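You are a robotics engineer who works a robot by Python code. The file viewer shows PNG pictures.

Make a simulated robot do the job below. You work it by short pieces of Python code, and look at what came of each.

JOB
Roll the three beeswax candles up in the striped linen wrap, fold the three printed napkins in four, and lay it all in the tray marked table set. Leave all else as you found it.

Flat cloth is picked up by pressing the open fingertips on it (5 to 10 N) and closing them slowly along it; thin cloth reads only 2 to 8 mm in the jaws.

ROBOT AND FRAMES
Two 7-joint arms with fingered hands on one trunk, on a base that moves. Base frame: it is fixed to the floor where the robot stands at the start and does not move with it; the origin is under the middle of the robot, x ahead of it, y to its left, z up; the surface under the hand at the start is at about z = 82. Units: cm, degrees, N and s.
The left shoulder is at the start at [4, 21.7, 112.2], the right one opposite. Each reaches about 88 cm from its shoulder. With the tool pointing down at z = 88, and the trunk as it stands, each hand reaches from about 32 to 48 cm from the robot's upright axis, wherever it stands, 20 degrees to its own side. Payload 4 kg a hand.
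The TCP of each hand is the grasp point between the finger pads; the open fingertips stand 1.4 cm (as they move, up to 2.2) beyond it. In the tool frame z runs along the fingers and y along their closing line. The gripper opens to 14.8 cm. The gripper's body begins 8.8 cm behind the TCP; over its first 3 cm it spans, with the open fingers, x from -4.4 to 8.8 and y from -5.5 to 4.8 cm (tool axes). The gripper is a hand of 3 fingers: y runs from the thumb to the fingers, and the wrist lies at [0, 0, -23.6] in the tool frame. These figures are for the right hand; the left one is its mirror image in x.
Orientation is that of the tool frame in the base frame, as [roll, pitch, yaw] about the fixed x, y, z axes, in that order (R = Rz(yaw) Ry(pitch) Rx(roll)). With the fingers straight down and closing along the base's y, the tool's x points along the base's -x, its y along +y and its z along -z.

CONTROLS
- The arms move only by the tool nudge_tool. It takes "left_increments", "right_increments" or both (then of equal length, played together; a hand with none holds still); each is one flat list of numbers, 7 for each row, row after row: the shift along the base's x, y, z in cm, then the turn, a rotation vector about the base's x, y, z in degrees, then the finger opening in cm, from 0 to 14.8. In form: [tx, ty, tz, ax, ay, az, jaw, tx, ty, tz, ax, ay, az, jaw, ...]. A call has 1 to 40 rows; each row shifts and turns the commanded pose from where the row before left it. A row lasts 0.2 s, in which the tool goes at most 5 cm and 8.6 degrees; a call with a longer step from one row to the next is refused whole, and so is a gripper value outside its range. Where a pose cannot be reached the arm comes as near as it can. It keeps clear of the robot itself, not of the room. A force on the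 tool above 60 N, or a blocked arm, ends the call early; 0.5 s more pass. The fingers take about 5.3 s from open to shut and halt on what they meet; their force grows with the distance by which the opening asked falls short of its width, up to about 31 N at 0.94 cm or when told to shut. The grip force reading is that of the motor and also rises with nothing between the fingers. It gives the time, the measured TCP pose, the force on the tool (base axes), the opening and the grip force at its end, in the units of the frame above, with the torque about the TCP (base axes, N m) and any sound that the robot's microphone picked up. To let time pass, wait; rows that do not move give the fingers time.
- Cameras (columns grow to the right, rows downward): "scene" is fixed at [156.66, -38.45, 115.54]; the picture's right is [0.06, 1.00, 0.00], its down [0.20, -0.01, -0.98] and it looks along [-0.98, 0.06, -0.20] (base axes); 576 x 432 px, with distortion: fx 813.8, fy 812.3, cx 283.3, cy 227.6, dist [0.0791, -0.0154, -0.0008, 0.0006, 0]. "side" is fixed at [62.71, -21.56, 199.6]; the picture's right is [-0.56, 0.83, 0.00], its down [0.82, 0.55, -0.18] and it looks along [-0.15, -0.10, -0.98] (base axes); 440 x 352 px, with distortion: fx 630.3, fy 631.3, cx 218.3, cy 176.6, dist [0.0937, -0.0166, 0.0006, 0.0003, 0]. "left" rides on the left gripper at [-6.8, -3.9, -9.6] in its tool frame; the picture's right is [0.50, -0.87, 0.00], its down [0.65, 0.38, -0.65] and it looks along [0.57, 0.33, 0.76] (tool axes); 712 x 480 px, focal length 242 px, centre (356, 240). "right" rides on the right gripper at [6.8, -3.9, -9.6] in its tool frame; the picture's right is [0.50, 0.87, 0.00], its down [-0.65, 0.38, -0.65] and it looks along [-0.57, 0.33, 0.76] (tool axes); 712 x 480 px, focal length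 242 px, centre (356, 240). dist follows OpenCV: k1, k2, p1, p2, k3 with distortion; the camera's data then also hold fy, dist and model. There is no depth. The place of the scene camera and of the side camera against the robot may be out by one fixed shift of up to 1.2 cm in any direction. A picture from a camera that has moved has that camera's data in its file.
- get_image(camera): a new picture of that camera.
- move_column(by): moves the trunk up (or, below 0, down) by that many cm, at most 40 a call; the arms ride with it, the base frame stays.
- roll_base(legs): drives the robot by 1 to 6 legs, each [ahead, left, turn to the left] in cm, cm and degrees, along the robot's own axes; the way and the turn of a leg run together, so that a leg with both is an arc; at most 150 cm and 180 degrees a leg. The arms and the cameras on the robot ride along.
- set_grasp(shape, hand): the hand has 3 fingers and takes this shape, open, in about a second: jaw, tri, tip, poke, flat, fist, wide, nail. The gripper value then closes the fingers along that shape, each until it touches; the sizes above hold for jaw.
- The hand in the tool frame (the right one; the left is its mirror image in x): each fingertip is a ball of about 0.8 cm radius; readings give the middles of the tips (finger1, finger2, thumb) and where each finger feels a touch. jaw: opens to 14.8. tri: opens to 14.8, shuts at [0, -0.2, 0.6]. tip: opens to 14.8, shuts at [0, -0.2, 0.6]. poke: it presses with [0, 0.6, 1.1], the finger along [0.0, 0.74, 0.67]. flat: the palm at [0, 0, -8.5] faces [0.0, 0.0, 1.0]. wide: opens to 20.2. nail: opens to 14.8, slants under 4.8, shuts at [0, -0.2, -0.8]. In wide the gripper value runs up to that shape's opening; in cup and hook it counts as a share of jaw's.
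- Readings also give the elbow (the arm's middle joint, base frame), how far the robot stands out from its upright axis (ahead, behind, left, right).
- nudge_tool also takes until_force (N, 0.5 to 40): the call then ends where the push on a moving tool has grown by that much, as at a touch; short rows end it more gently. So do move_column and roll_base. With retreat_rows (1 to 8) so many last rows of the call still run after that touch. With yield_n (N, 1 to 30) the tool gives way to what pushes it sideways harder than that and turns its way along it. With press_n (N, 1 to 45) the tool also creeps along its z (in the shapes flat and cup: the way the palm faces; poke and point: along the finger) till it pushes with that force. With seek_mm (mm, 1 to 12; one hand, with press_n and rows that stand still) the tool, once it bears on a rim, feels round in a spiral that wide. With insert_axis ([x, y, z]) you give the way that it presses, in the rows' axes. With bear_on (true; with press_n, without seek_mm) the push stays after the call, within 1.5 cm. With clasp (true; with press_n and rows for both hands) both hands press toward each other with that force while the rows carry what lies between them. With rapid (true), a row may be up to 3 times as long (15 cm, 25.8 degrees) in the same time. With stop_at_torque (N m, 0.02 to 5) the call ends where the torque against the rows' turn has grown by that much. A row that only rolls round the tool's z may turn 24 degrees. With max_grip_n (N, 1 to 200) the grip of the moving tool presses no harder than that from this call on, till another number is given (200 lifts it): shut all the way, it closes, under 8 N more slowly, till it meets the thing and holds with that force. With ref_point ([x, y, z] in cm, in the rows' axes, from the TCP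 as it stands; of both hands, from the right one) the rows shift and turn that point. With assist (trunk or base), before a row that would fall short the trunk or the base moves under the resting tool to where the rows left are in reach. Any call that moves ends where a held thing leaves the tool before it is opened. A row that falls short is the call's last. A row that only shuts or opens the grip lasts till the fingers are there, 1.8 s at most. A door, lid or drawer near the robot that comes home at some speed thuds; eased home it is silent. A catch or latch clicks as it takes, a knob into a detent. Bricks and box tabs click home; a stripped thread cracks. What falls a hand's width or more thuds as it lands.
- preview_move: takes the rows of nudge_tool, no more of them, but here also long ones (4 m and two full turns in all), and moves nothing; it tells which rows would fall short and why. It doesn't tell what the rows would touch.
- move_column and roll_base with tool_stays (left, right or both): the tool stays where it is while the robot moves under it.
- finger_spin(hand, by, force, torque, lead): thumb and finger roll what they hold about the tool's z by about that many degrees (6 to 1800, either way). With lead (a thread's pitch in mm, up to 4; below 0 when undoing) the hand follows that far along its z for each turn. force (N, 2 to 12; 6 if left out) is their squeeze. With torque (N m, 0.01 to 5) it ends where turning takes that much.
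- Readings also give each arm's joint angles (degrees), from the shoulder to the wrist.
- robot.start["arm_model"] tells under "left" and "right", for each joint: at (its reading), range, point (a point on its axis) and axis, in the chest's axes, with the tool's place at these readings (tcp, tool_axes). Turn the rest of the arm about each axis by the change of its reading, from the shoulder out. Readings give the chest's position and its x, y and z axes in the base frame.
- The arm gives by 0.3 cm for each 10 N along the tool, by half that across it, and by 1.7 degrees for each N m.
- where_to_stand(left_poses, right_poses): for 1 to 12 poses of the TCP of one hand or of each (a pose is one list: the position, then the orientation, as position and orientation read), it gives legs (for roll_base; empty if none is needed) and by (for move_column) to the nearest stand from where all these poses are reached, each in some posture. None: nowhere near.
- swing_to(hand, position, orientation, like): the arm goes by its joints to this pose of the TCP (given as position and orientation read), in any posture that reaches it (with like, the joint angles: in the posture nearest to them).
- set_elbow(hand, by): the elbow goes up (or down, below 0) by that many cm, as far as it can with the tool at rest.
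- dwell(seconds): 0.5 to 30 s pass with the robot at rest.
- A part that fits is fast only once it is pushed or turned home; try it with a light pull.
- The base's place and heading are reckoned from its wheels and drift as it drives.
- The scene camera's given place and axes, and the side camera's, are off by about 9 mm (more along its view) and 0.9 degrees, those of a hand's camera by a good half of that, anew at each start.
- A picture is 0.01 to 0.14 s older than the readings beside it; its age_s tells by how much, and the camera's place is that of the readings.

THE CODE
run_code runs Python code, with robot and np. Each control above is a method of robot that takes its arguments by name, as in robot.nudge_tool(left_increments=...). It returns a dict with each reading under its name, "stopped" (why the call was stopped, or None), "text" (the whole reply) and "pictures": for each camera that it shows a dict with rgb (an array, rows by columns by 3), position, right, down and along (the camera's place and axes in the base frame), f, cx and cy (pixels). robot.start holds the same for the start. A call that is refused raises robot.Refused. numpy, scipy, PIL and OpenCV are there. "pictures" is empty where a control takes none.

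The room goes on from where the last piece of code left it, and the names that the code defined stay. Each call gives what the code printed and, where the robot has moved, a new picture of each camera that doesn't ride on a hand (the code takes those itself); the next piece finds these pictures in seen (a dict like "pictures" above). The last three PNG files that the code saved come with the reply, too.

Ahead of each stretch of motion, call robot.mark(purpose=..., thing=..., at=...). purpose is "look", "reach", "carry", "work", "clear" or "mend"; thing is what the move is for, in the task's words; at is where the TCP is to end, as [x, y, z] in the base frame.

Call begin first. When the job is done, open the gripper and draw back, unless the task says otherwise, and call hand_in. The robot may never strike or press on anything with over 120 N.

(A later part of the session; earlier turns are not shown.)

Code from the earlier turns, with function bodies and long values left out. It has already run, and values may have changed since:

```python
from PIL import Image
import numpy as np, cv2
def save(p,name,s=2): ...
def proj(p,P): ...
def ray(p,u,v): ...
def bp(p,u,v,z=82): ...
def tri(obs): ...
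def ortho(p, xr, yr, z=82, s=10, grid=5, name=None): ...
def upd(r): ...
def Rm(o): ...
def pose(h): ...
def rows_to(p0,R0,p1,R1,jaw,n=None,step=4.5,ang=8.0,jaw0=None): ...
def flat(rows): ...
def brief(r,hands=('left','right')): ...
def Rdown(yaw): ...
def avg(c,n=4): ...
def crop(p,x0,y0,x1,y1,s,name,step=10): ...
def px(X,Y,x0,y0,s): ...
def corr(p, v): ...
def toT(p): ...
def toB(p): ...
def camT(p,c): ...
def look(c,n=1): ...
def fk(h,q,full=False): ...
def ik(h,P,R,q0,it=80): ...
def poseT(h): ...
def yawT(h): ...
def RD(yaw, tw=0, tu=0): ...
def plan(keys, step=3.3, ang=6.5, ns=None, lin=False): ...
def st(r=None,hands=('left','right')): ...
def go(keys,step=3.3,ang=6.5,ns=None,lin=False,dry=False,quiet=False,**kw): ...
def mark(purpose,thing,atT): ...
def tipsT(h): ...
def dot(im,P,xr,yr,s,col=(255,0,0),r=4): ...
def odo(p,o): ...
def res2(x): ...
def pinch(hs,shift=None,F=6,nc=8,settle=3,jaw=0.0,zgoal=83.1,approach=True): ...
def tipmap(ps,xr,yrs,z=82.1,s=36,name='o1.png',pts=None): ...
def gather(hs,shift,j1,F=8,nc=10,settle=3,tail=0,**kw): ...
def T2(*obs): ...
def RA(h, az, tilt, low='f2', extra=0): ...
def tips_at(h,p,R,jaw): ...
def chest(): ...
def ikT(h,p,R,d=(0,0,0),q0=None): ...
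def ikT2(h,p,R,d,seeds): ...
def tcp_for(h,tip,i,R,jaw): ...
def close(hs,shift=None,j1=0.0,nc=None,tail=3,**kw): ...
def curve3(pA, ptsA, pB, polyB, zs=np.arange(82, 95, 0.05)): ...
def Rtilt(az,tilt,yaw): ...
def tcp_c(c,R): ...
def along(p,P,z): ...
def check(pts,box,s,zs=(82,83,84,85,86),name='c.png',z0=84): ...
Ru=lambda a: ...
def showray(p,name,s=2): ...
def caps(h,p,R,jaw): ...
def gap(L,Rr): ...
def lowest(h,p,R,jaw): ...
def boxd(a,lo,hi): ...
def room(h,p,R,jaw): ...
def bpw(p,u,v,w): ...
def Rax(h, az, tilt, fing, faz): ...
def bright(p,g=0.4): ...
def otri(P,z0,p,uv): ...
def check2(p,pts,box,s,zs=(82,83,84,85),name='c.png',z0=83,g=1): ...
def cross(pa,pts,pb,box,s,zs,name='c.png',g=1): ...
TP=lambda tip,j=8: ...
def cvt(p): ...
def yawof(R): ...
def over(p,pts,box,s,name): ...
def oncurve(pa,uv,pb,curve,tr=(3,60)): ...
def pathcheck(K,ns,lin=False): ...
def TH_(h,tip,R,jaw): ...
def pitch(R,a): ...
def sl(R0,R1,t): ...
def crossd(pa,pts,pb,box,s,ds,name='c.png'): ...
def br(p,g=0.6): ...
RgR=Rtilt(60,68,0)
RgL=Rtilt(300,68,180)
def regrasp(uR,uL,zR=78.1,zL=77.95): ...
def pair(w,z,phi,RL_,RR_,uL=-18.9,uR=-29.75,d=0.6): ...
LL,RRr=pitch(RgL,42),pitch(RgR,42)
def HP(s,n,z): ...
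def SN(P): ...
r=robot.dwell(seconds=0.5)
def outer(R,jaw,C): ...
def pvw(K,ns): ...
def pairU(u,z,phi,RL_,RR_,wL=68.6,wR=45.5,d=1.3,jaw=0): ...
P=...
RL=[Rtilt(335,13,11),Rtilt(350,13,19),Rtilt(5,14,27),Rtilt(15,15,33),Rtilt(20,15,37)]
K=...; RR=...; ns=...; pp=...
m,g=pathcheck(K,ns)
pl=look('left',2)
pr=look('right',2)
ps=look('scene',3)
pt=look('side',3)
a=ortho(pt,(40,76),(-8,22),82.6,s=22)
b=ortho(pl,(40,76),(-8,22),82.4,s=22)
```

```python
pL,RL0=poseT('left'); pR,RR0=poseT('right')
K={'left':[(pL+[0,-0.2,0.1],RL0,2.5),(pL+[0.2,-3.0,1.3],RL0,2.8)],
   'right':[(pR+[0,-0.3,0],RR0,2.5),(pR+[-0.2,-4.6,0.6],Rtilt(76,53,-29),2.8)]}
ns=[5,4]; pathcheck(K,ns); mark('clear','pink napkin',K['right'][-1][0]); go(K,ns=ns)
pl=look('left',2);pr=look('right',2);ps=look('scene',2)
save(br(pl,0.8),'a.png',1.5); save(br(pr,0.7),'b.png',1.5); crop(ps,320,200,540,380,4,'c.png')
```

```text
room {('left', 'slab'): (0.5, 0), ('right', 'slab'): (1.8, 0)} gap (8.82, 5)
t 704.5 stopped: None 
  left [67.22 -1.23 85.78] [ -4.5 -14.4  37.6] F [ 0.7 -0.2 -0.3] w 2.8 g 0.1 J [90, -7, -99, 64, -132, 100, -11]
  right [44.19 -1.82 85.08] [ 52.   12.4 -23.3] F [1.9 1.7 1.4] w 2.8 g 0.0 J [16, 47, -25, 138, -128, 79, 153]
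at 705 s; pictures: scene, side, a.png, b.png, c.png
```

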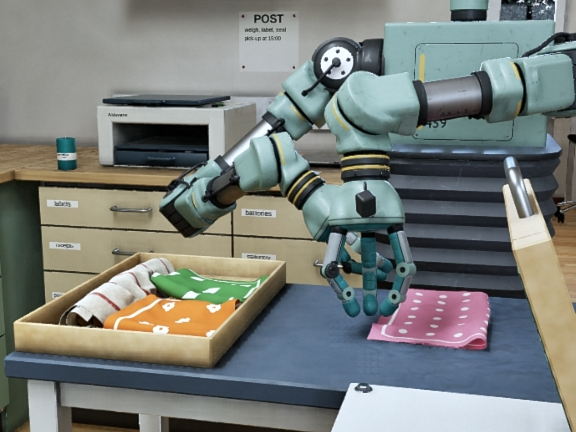

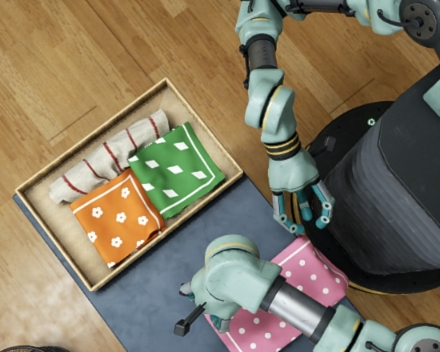

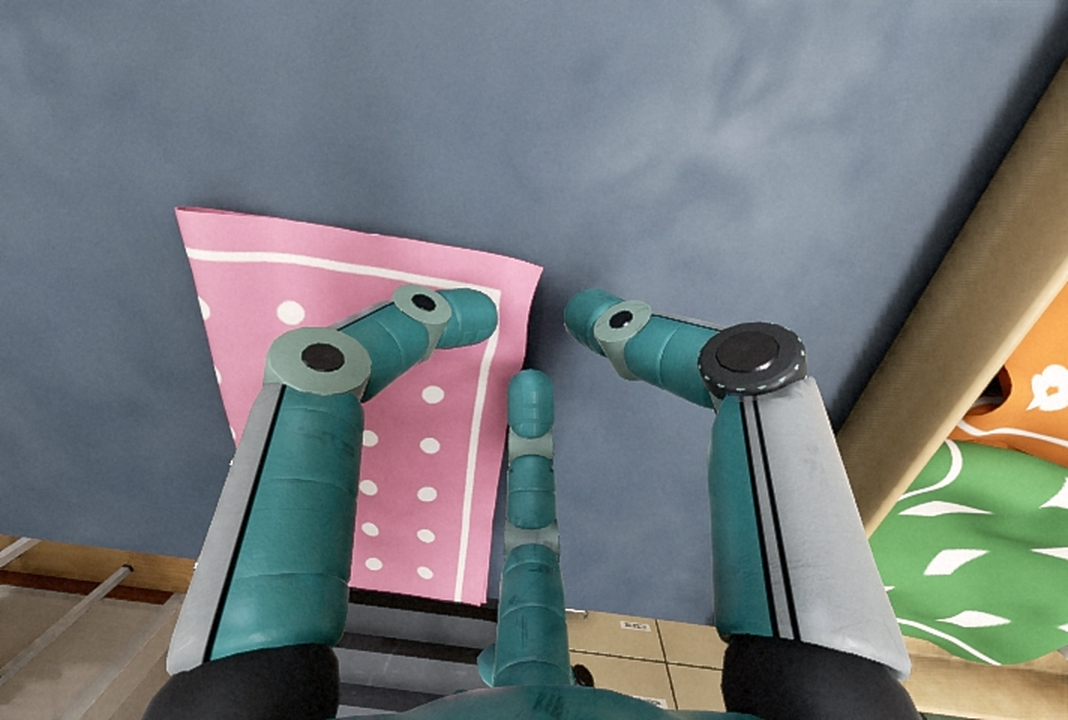

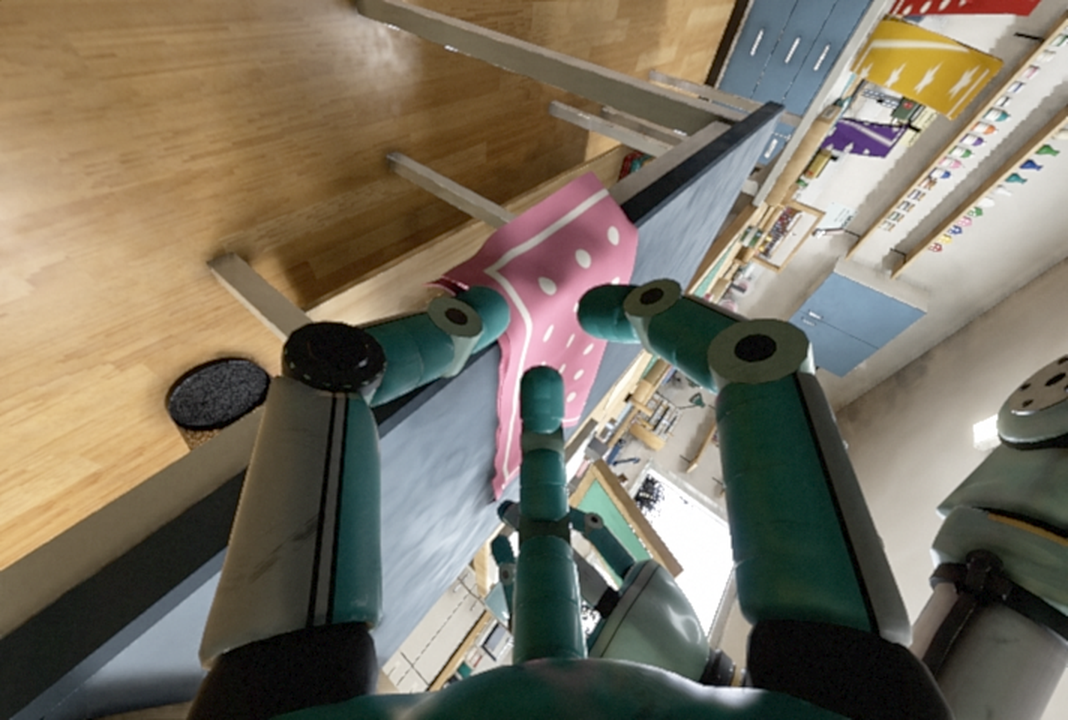

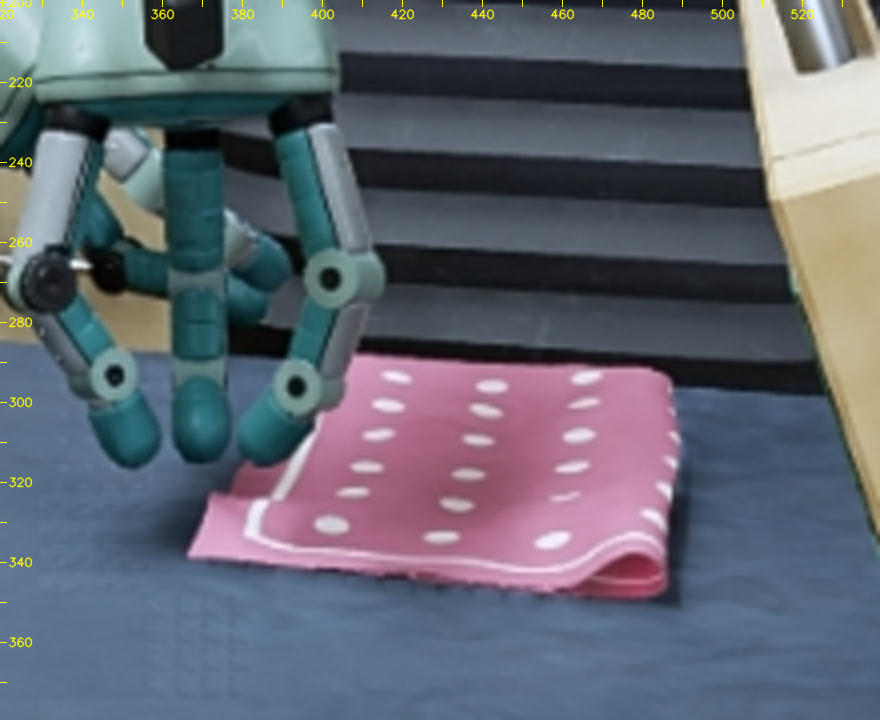

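```python
preL=TH_('left',(44.6,17.2,79.3),RgL,4.4); preR=TH_('right',(44.8,-4.9,79.3),RgR,4.4)
K={'left':[((65,2,92),Rtilt(350,18,66),3.5),((56,13,93),Rtilt(305,30,118),4.2),((45.5,19,87),Rtilt(288,52,164),4.4),preL],
   'right':[((43.9,-4,84.8),Rtilt(73,56,-21),3.5),((43.6,-5,84),Rtilt(69,60,-12),4.2),((43.6,-5,83),Rtilt(64,64,-5),4.4),preR]}
ns=[6,8,8,5]
m,g=pathcheck(K,ns); print(pvw(K,ns)); assert m>0.5 and g>3
mark('reach','pink napkin',preL[0]); go(K,ns=ns)
pl=look('left',4);pr=look('right',4);ps=look('scene',3);pt=look('side',4)
a=crop(br(pl,0.5),265,105,405,245,5,None); b=crop(br(pr,0.5),315,95,455,235,5,None)
Image.fromarray(np.hstack([a,b])).save('a.png'); ortho(pt,(38,76),(-10,22),82.2,s=24,name='c.png')
```

```text
room {('right', 'slab'): (1.72, 26), ('left', 'slab'): (0.9, 23)} gap (9.23, 0)
every row is in reach
t 711.8 stopped: None 
  left [43.5  16.   81.94] [  64.8   27.7 -162.2] F [ 1.2 -1.4 -2. ] w 4.36 g 0.1 J [-11, 36, -15, 139, -136, 58, 108]
  right [43.71 -3.79 81.99] [ 65.  -27.6 -17.8] F [2.7 1.3 0.8] w 4.4 g 0.0 J [-10, 50, -19, 136, -125, 41, 113]
at 712 s; pictures: scene, side, a.png, c.png
```

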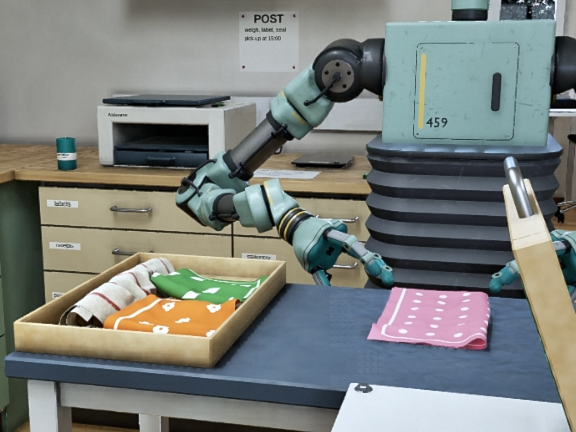

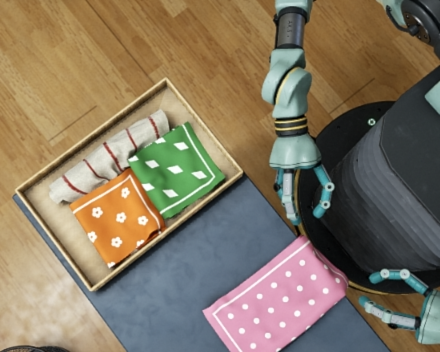

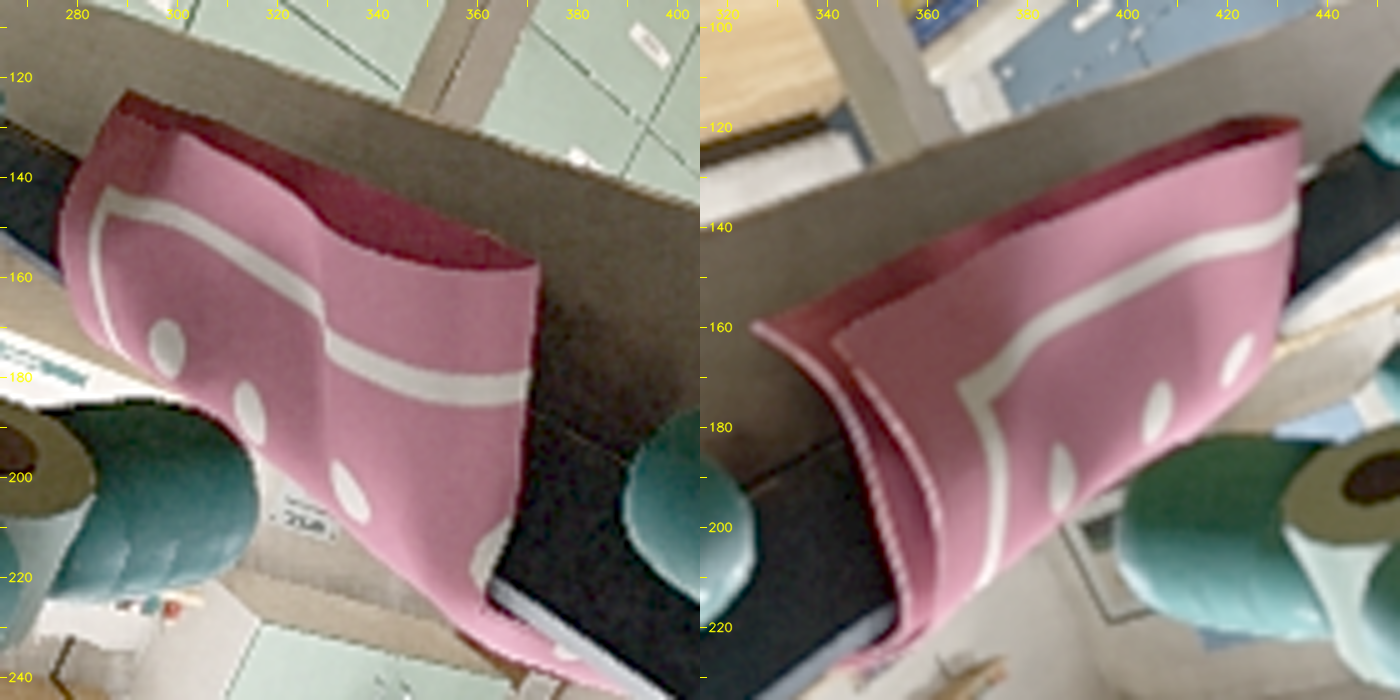

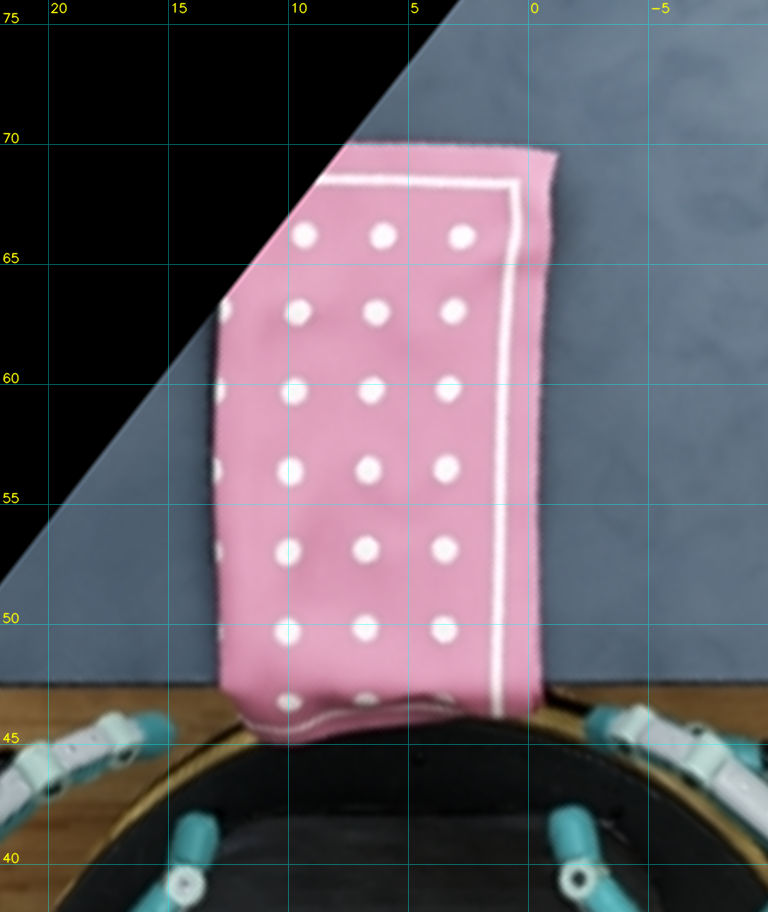

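```python
print('lower corner',tri([(pl,290,122.5),(pr,324.5,159.5)]))
print('upper corner',tri([(pl,288.5,126.5),(pr,340.5,163)]))
print('white corner',tri([(pl,286,142),(pr,366,171)]))
print('fold end',tri([(pl,372,157),(pr,430,118)]),tri([(pl,372,157),(pr,434.5,120)]),tri([(pl,372,157),(pr,424,118)]))
print('dots',[tri([(pl,*a),(pr,*b)]) for a,b in [((298,174),(387,190)),((314.5,187),(406,177)),((334.5,203),(422,166.5))]])
print('side hem low',[oncurve(pr,q,pt,[(296,243),(300,239),(305,236)],tr=(8,25)) for q in [(340,174),(348,192)]])
print(pl['position'],pr['position'])
```

```text
lower corner (array([46.44, -1.02, 77.77]), [0.03, 0.03])
upper corner (array([46.09, -0.25, 78.3 ]), [0.07, 0.07])
white corner (array([45.73,  1.22, 79.6 ]), [0.02, 0.02])
fold end (array([45.36, 12.85, 78.03]), [0.23, 0.23]) (array([45.12, 13.1 , 78.23]), [0.39, 0.39]) (array([45.73, 12.46, 77.88]), [0.12, 0.12])
dots [(array([46.72,  3.69, 81.66]), [0.03, 0.03]), (array([46.69,  6.9 , 81.73]), [0.03, 0.03]), (array([46.65, 10.12, 81.82]), [0.04, 0.04])]
side hem low [(array([46.9,  0.1, 78.9]), 0.1), (array([47. ,  0. , 80.2]), 0.0)]
[34.55 24.   79.09] [ 34.94 -11.93  79.22]
at 712 s; pictures: none, as the robot has not moved
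```

```python
uR,uL=1.2,11.25
def both(w,du,z,j): return TH_('left',(w,uL+du,z),RgL,j),TH_('right',(w,uR-du,z),RgR,j)
P=[(46.5,5.0,78.1,5.6),(47.85,3.6,78.15,5.6),(47.85,0,78.2,5.6),(46.7,0,78.4,5.4),(46.0,0,79.2,4.2),(45.85,0,79.7,2.9),(45.8,0,80.0,1.7),(45.8,0,80.25,0)]
pp=[both(*p) for p in P]; K={'left':[p[0] for p in pp],'right':[p[1] for p in pp]}; ns=[3,2,3,2,3,3,2,5]
m,g=pathcheck(K,ns); print(pvw(K,ns))
for k in K['right']: print(tips_at('right',*k).round(1).tolist(),room('right',*k))
```

```text
room {('left', 'slab'): (0.35, 17), ('right', 'slab'): (0.35, 17), ('left', 'apron'): (1.1, 4), ('right', 'apron'): (1.1, 4)} gap (0.93, 7)
every row is in reach
[[42.4, -0.1, 81.0], [47.7, -1.8, 83.9], [46.5, -3.8, 78.1]] {'slab': 0.87, 'apron': 2.45}
[[43.8, 1.3, 81.0], [49.0, -0.4, 83.9], [47.8, -2.4, 78.2]] {'slab': 0.6, 'apron': 1.1}
[[43.8, 4.9, 81.1], [49.0, 3.2, 84.0], [47.8, 1.2, 78.2]] {'slab': 0.55, 'apron': 1.1}
[[42.7, 4.8, 81.2], [47.8, 3.2, 84.0], [46.7, 1.2, 78.4]] {'slab': 0.51, 'apron': 2.25}
[[42.7, 4.2, 81.5], [46.9, 2.8, 83.9], [46.0, 1.2, 79.2]] {'slab': 0.56}
[[43.3, 3.5, 81.5], [46.6, 2.5, 83.3], [45.8, 1.2, 79.7]] {'slab': 0.65}
[[43.9, 2.9, 81.3], [46.3, 2.1, 82.6], [45.8, 1.2, 80.0]] {'slab': 0.35}
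[[44.9, 2.0, 80.9], [46.1, 1.6, 81.5], [45.8, 1.2, 80.2]] {'slab': 0.36}
at 712 s; pictures: scene, side
```

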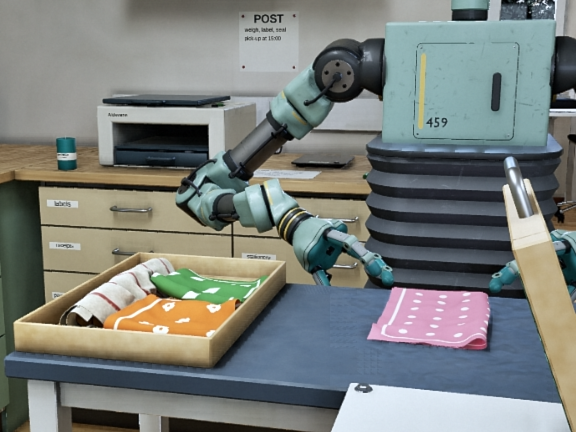

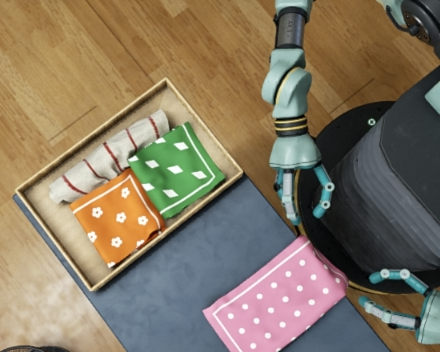

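```python
mark('reach','pink napkin',K['right'][-1][0])
go({h:k[:5] for h,k in K.items()},ns=ns[:5])
pl=look('left',3);pr=look('right',3)
a=crop(br(pl,0.5),270,130,450,290,4,None); b=crop(br(pr,0.5),270,130,450,290,4,None)
Image.fromarray(np.hstack([a,b])).save('a.png'); print(tipsT('left'),tipsT('right'))
```

```text
t 714.9 stopped: None 
  left [44.9  10.2  81.74] [  64.8   27.7 -162.2] F [ 2.1 -2.3 -1.9] w 4.2 g 0.0 J [-4, 26, -23, 138, -150, 65, 112]
  right [44.99  2.25 81.69] [ 65.  -27.6 -17.7] F [3.1 1.1 1.3] w 4.1 g 0.0 J [-3, 38, -26, 137, -142, 52, 119]
[[42.69  8.2  81.52]
 [46.88  9.73 83.84]
 [45.98 11.31 79.16]] [[42.83  4.07 81.41]
 [46.96  2.76 83.72]
 [46.04  1.16 79.12]]
at 715 s; pictures: scene, side, a.png
```

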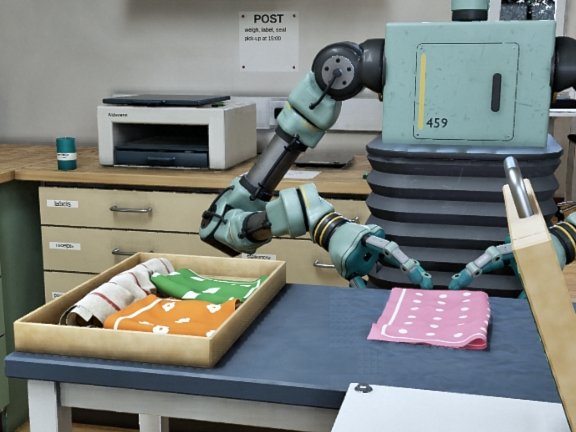

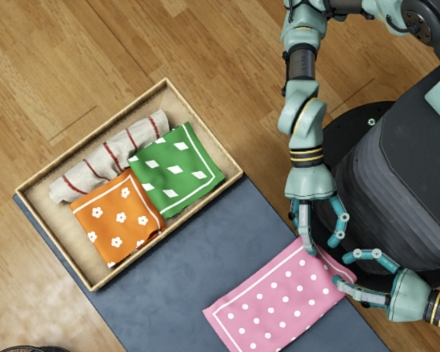

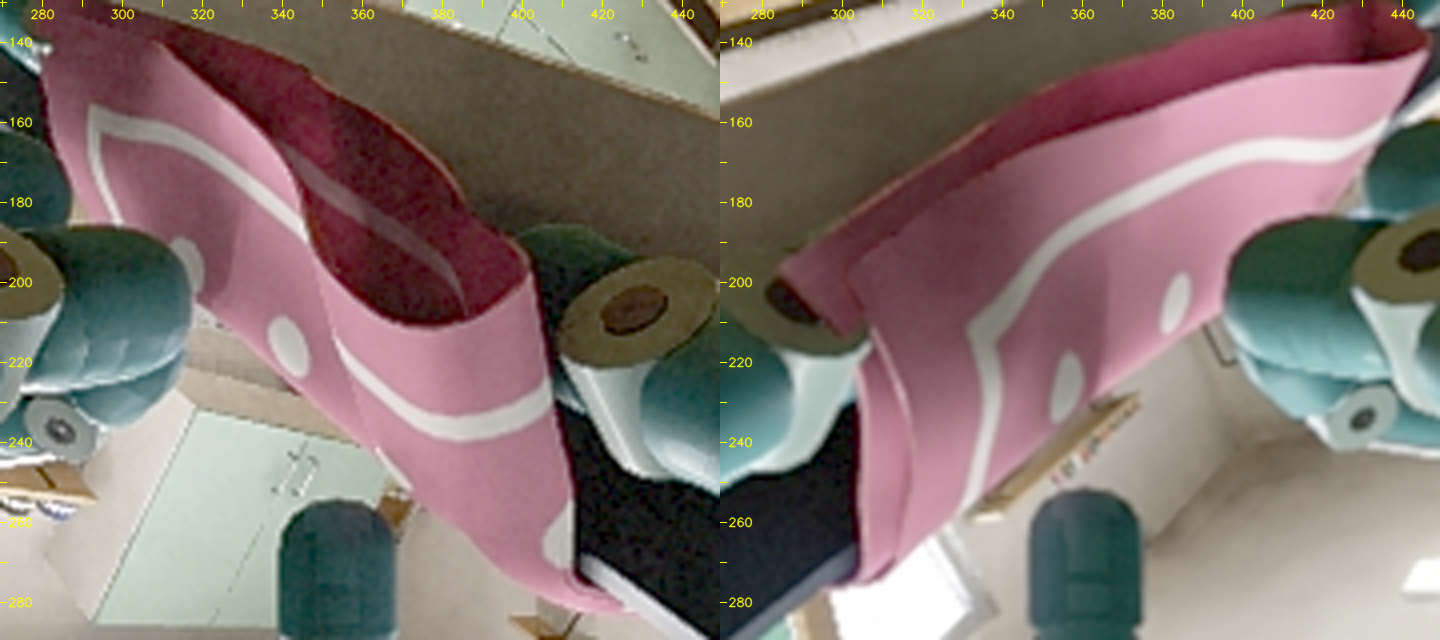

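```python
go({h:k[5:] for h,k in K.items()},ns=[3,2,6],max_grip_n=15)
pl=look('left',3);pr=look('right',3)
a=crop(br(pl,0.5),270,130,450,290,4,None); b=crop(br(pr,0.5),270,130,450,290,4,None)
Image.fromarray(np.hstack([a,b])).save('a.png'); print(tipsT('left'),tipsT('right'))
```

```text
t 717.7 stopped: None 
  left [45.32 11.33 81.11] [  65.3   27.6 -162. ] F [ 0.3 -0.7 -2.5] w 0.0 g 14.8 J [-5, 27, -21, 136, -145, 62, 109]
  right [45.22  1.13 81.13] [ 65.  -27.6 -17.7] F [1.7 3.2 1.1] w 0.0 g 15.3 J [-4, 40, -25, 136, -138, 50, 117]
[[45.08 10.23 80.98]
 [45.98 10.59 81.53]
 [45.9  11.13 80.09]] [[44.69  2.17 80.97]
 [45.65  1.89 81.5 ]
 [45.79  1.33 80.07]]
at 718 s; pictures: scene, side, a.png
```

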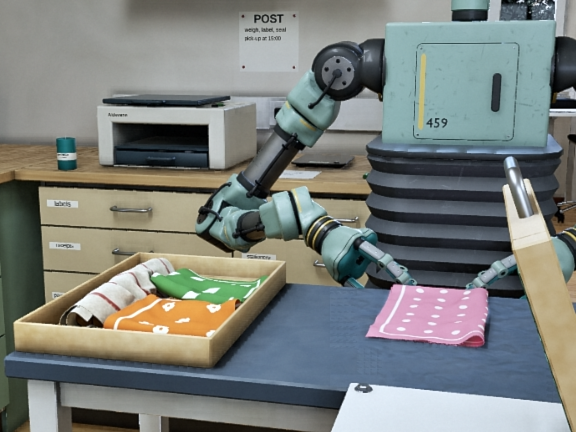

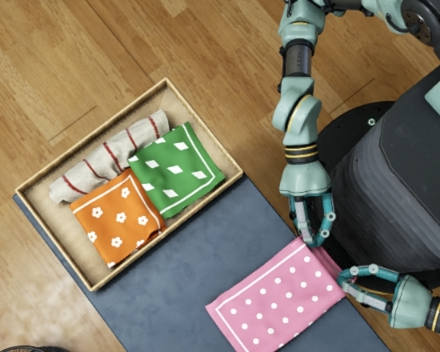

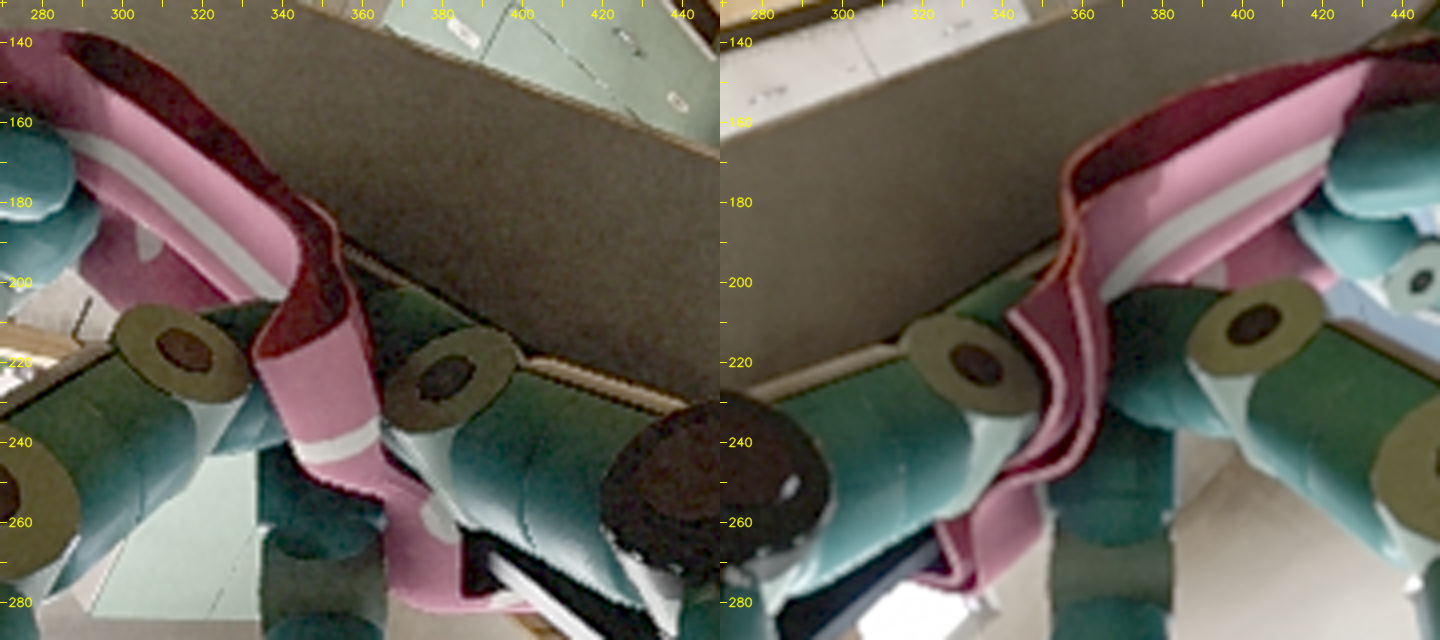

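```python
uL0,uR0=11.33,1.13
P=[(45.0,0,86,10),(46.5,0,94,22),(50,-1,103,34),(54,-4,111,42),(56,-8,113.8,42)]
K={'left':[((w,uL0+du,z),pitch(RgL,a),0) for w,du,z,a in P],'right':[((w,uR0+du,z),pitch(RgR,a),0) for w,du,z,a in P]}
ns=[3,3,4,4,3]
pathcheck(K,ns); mark('carry','pink napkin',(65,-19.8,113))
go(K,ns=ns)
r=upd(robot.roll_base(legs=[[5.5,-16,0]])); st(r); print(r['robot x, y, heading'],r['stands out'])
ps=look('scene',2);pr=look('right',2); crop(ps,100,20,400,360,3,'b.png')
```

```text
room {('left', 'slab'): (0.83, 0), ('right', 'slab'): (0.86, 0)} gap (6.74, 0)
17 rows; left hand would fall short: row 5 (row 5: joint 4 at its end (1 is at the shoulder); short by 2.0 cm and 3.0 degrees; another posture of the arm reaches the last pose; with assist the robot looks for a place from which the rows are in reach)
left fingertips at the last pose, as now bent (base frame): [[53.9, -14.4, 113.9], [54.9, -14.4, 113.7], [54.2, -13.6, 112.8]]
right fingertips at the last pose, as now bent (base frame): [[51.3, -22.1, 114.0], [52.3, -22.6, 113.8], [51.3, -23.0, 112.7]]
Traceback (most recent call last):
  File "code269", line 6, in <module>
    go(K,ns=ns)
    ~~^^^^^^^^^
  File "code11", line 47, in go
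    raise RuntimeError('not in reach')
RuntimeError: not in reach
at 718 s; pictures: scene, side
```

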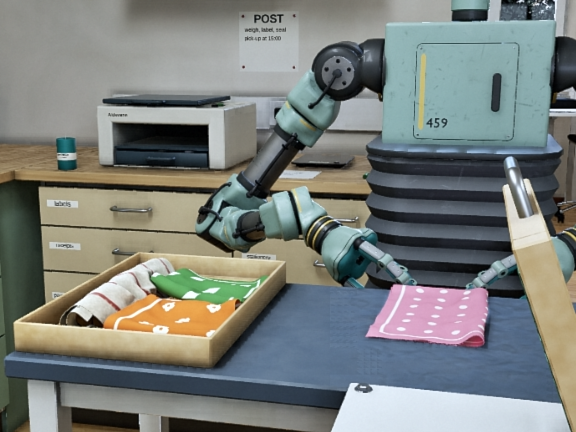

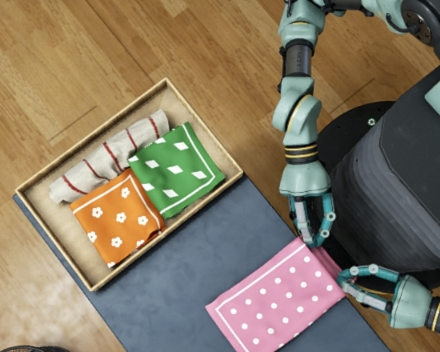

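```python
P=[(45.4,0,86,14),(48.5,0,94,28),(52,-1,103,38),(55,-4,111,42),(56,-8,113.8,42)]
K={'left':[((w,uL0+du,z),pitch(RgL,a),0) for w,du,z,a in P],'right':[((w,uR0+du,z),pitch(RgR,a),0) for w,du,z,a in P]}
ns=[3,3,4,4,3]
pathcheck(K,ns); mark('carry','pink napkin',(65,-19.8,113))
go(K,ns=ns)
r=upd(robot.roll_base(legs=[[5.5,-16,0]])); st(r); print(r['robot x, y, heading'],r['stands out'])
ps=look('scene',2);pr=look('right',2); crop(ps,100,20,400,360,3,'b.png')
```

```text
room {('left', 'slab'): (0.61, 0), ('right', 'slab'): (0.69, 0)} gap (6.74, 0)
t 722.1 stopped: None 
  left [ 56.03   3.21 113.87] [  53.   -12.9 -164. ] F [ 1.1 -0.4 -0.7] w 0.0 g 15.1 J [72, 12, -27, 108, -134, 119, 155]
  right [ 56.11  -6.96 113.82] [ 52.8  12.7 -16.3] F [1.9 2.1 2.2] w 0.0 g 15.5 J [71, 42, -25, 105, -108, 114, 140]
t 724.8 stopped: None 
  left [ 61.48 -12.19 113.88] [  53.1  -12.9 -163.9] F [ 1.7 -1.6  0. ] w 0.0 g 14.9 J [72, 12, -27, 108, -134, 119, 155]
  right [ 61.5  -22.39 113.83] [ 52.7  12.6 -16.1] F [2.5 1.9 1. ] w 0.0 g 15.0 J [71, 42, -25, 105, -108, 114, 140]
[12.11, -11.62, -17.3] [51.0, 28.0, 35.0, 53.0]
at 726 s; pictures: scene, side, b.png
```

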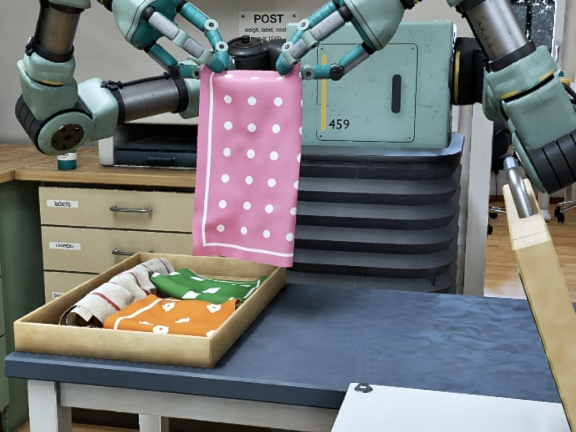

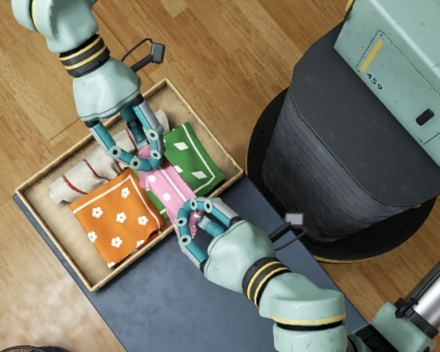

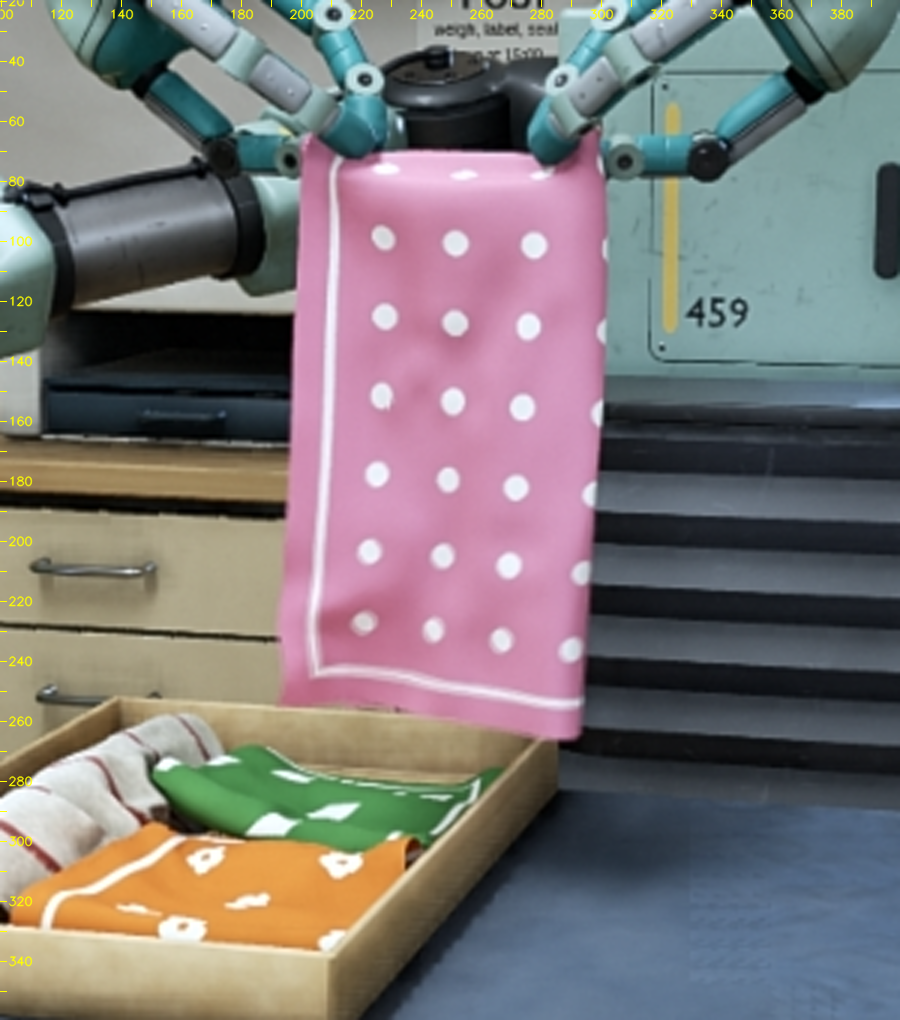

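```python
pt=look('side',3); ps=look('scene',3); pl=look('left',2); pr=look('right',2)
T=list(tipsT('left'))+list(tipsT('right'))
over(pt,T,(110,120,240,250),7,'a.png'); over(ps,T,(170,30,330,110),7,'b.png')
print('edges top',bpw(ps,200.5,75,63).round(1),bpw(ps,302,80,63).round(1),'bottom',bpw(ps,192.5,255,63).round(1),bpw(ps,293,266,63).round(1))
a=crop(br(pl,0.6),250,0,712,300,2,None); b=crop(br(pr,0.6),0,0,462,300,2,None); Image.fromarray(np.hstack([a,b])).save('c.png')
```

```text
edges top [ 63.  -23.6 112.5] [ 63.  -10.7 112.1] bottom [ 63.  -25.1  89.3] [ 63.  -11.6  88.6]
at 726 s; pictures: a.png, b.png, c.png
```

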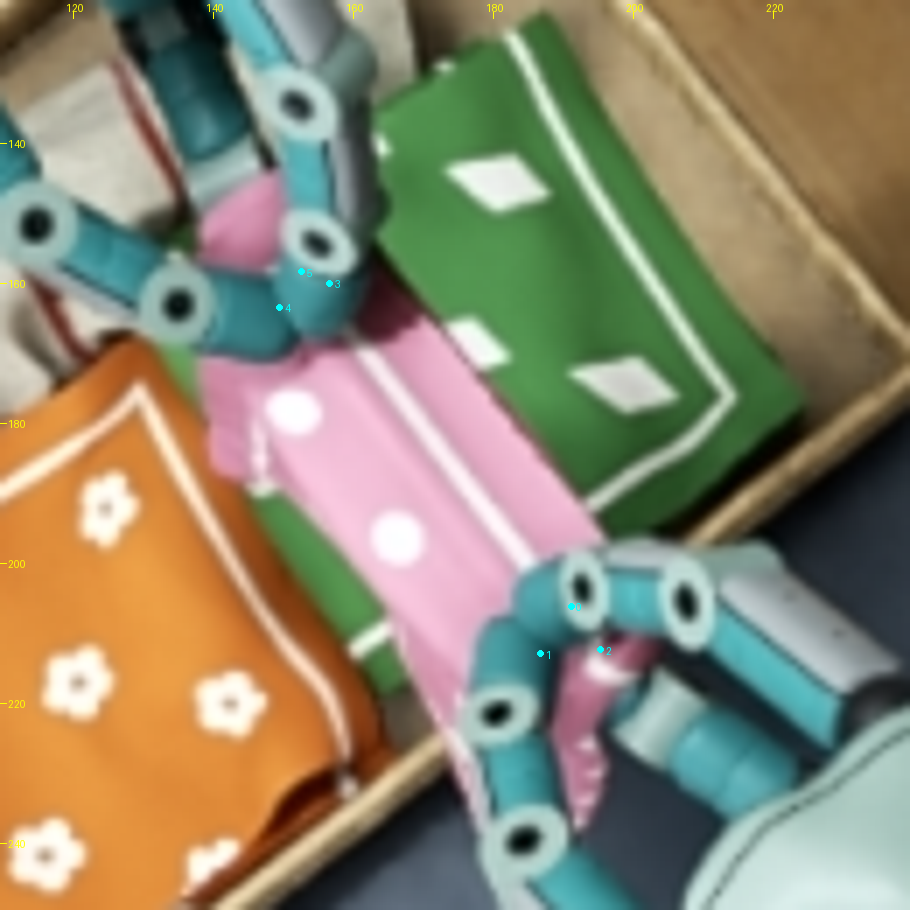

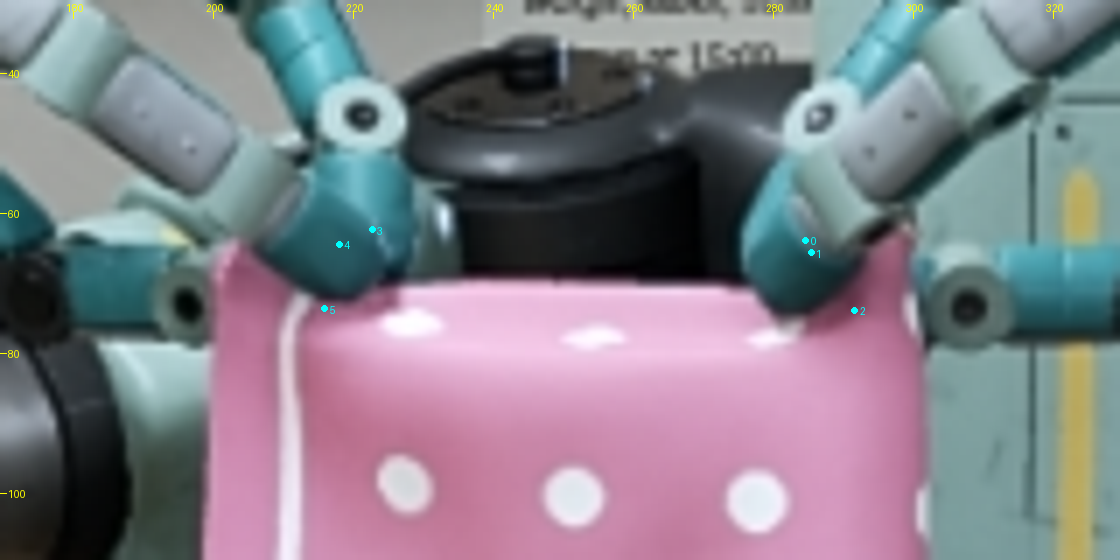

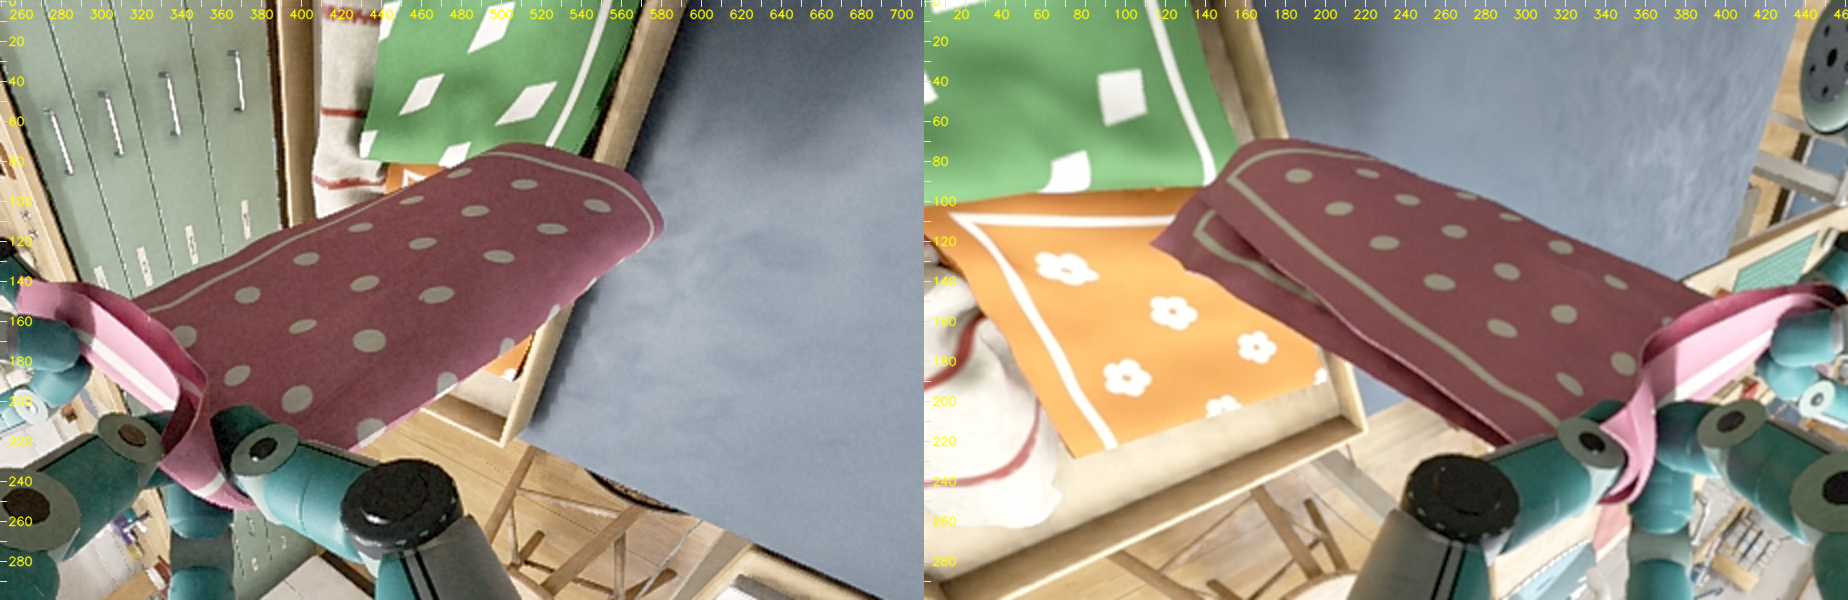

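```python
P=[(63.8,113.2,0),(64.2,109.5,0),(67.1,107.2,8),(71.6,104.9,18),(75.6,102.5,24),(78.2,99.4,22),(79.7,96.1,12)]
pp=[pair(w,z,ph,LL,RRr,uL=-19.5,uR=-29.7,d=-0.25) for w,z,ph in P]
K={'left':[p[0] for p in pp],'right':[p[1] for p in pp]}; ns=[6,5,3,3,3,3,3]
pathcheck(K,ns); print(pvw(K,ns))
mark('carry','pink napkin',K['left'][-1][0]); go(K,ns=ns)
pl=look('left',2);pr=look('right',2);ps=look('scene',3);pt=look('side',3)
a=crop(br(pl,0.7),250,0,712,400,2,None); b=crop(br(pr,0.7),0,0,462,400,2,None)
Image.fromarray(np.hstack([a,b])).save('a.png'); crop(ps,20,180,300,370,4,'b.png'); ortho(pt,(56,86),(-42,-10),84,s=26,name='c.png')
```

```text
room {} gap (6.74, 0)
every row is in reach
t 731.3 stopped: None 
  left [ 79.8  -19.57  96.26] [  53.   -13.  -163.9] F [ 1.9 -1.7 -1.1] w 0.0 g 14.7 J [68, -1, -35, 54, -131, 93, 120]
  right [ 79.71 -29.76  95.76] [ 52.8  12.6 -16.1] F [2.1 1.8 1.4] w 0.0 g 14.9 J [72, 34, -44, 48, -109, 110, 88]
at 731 s; pictures: scene, side, a.png, b.png, c.png
```

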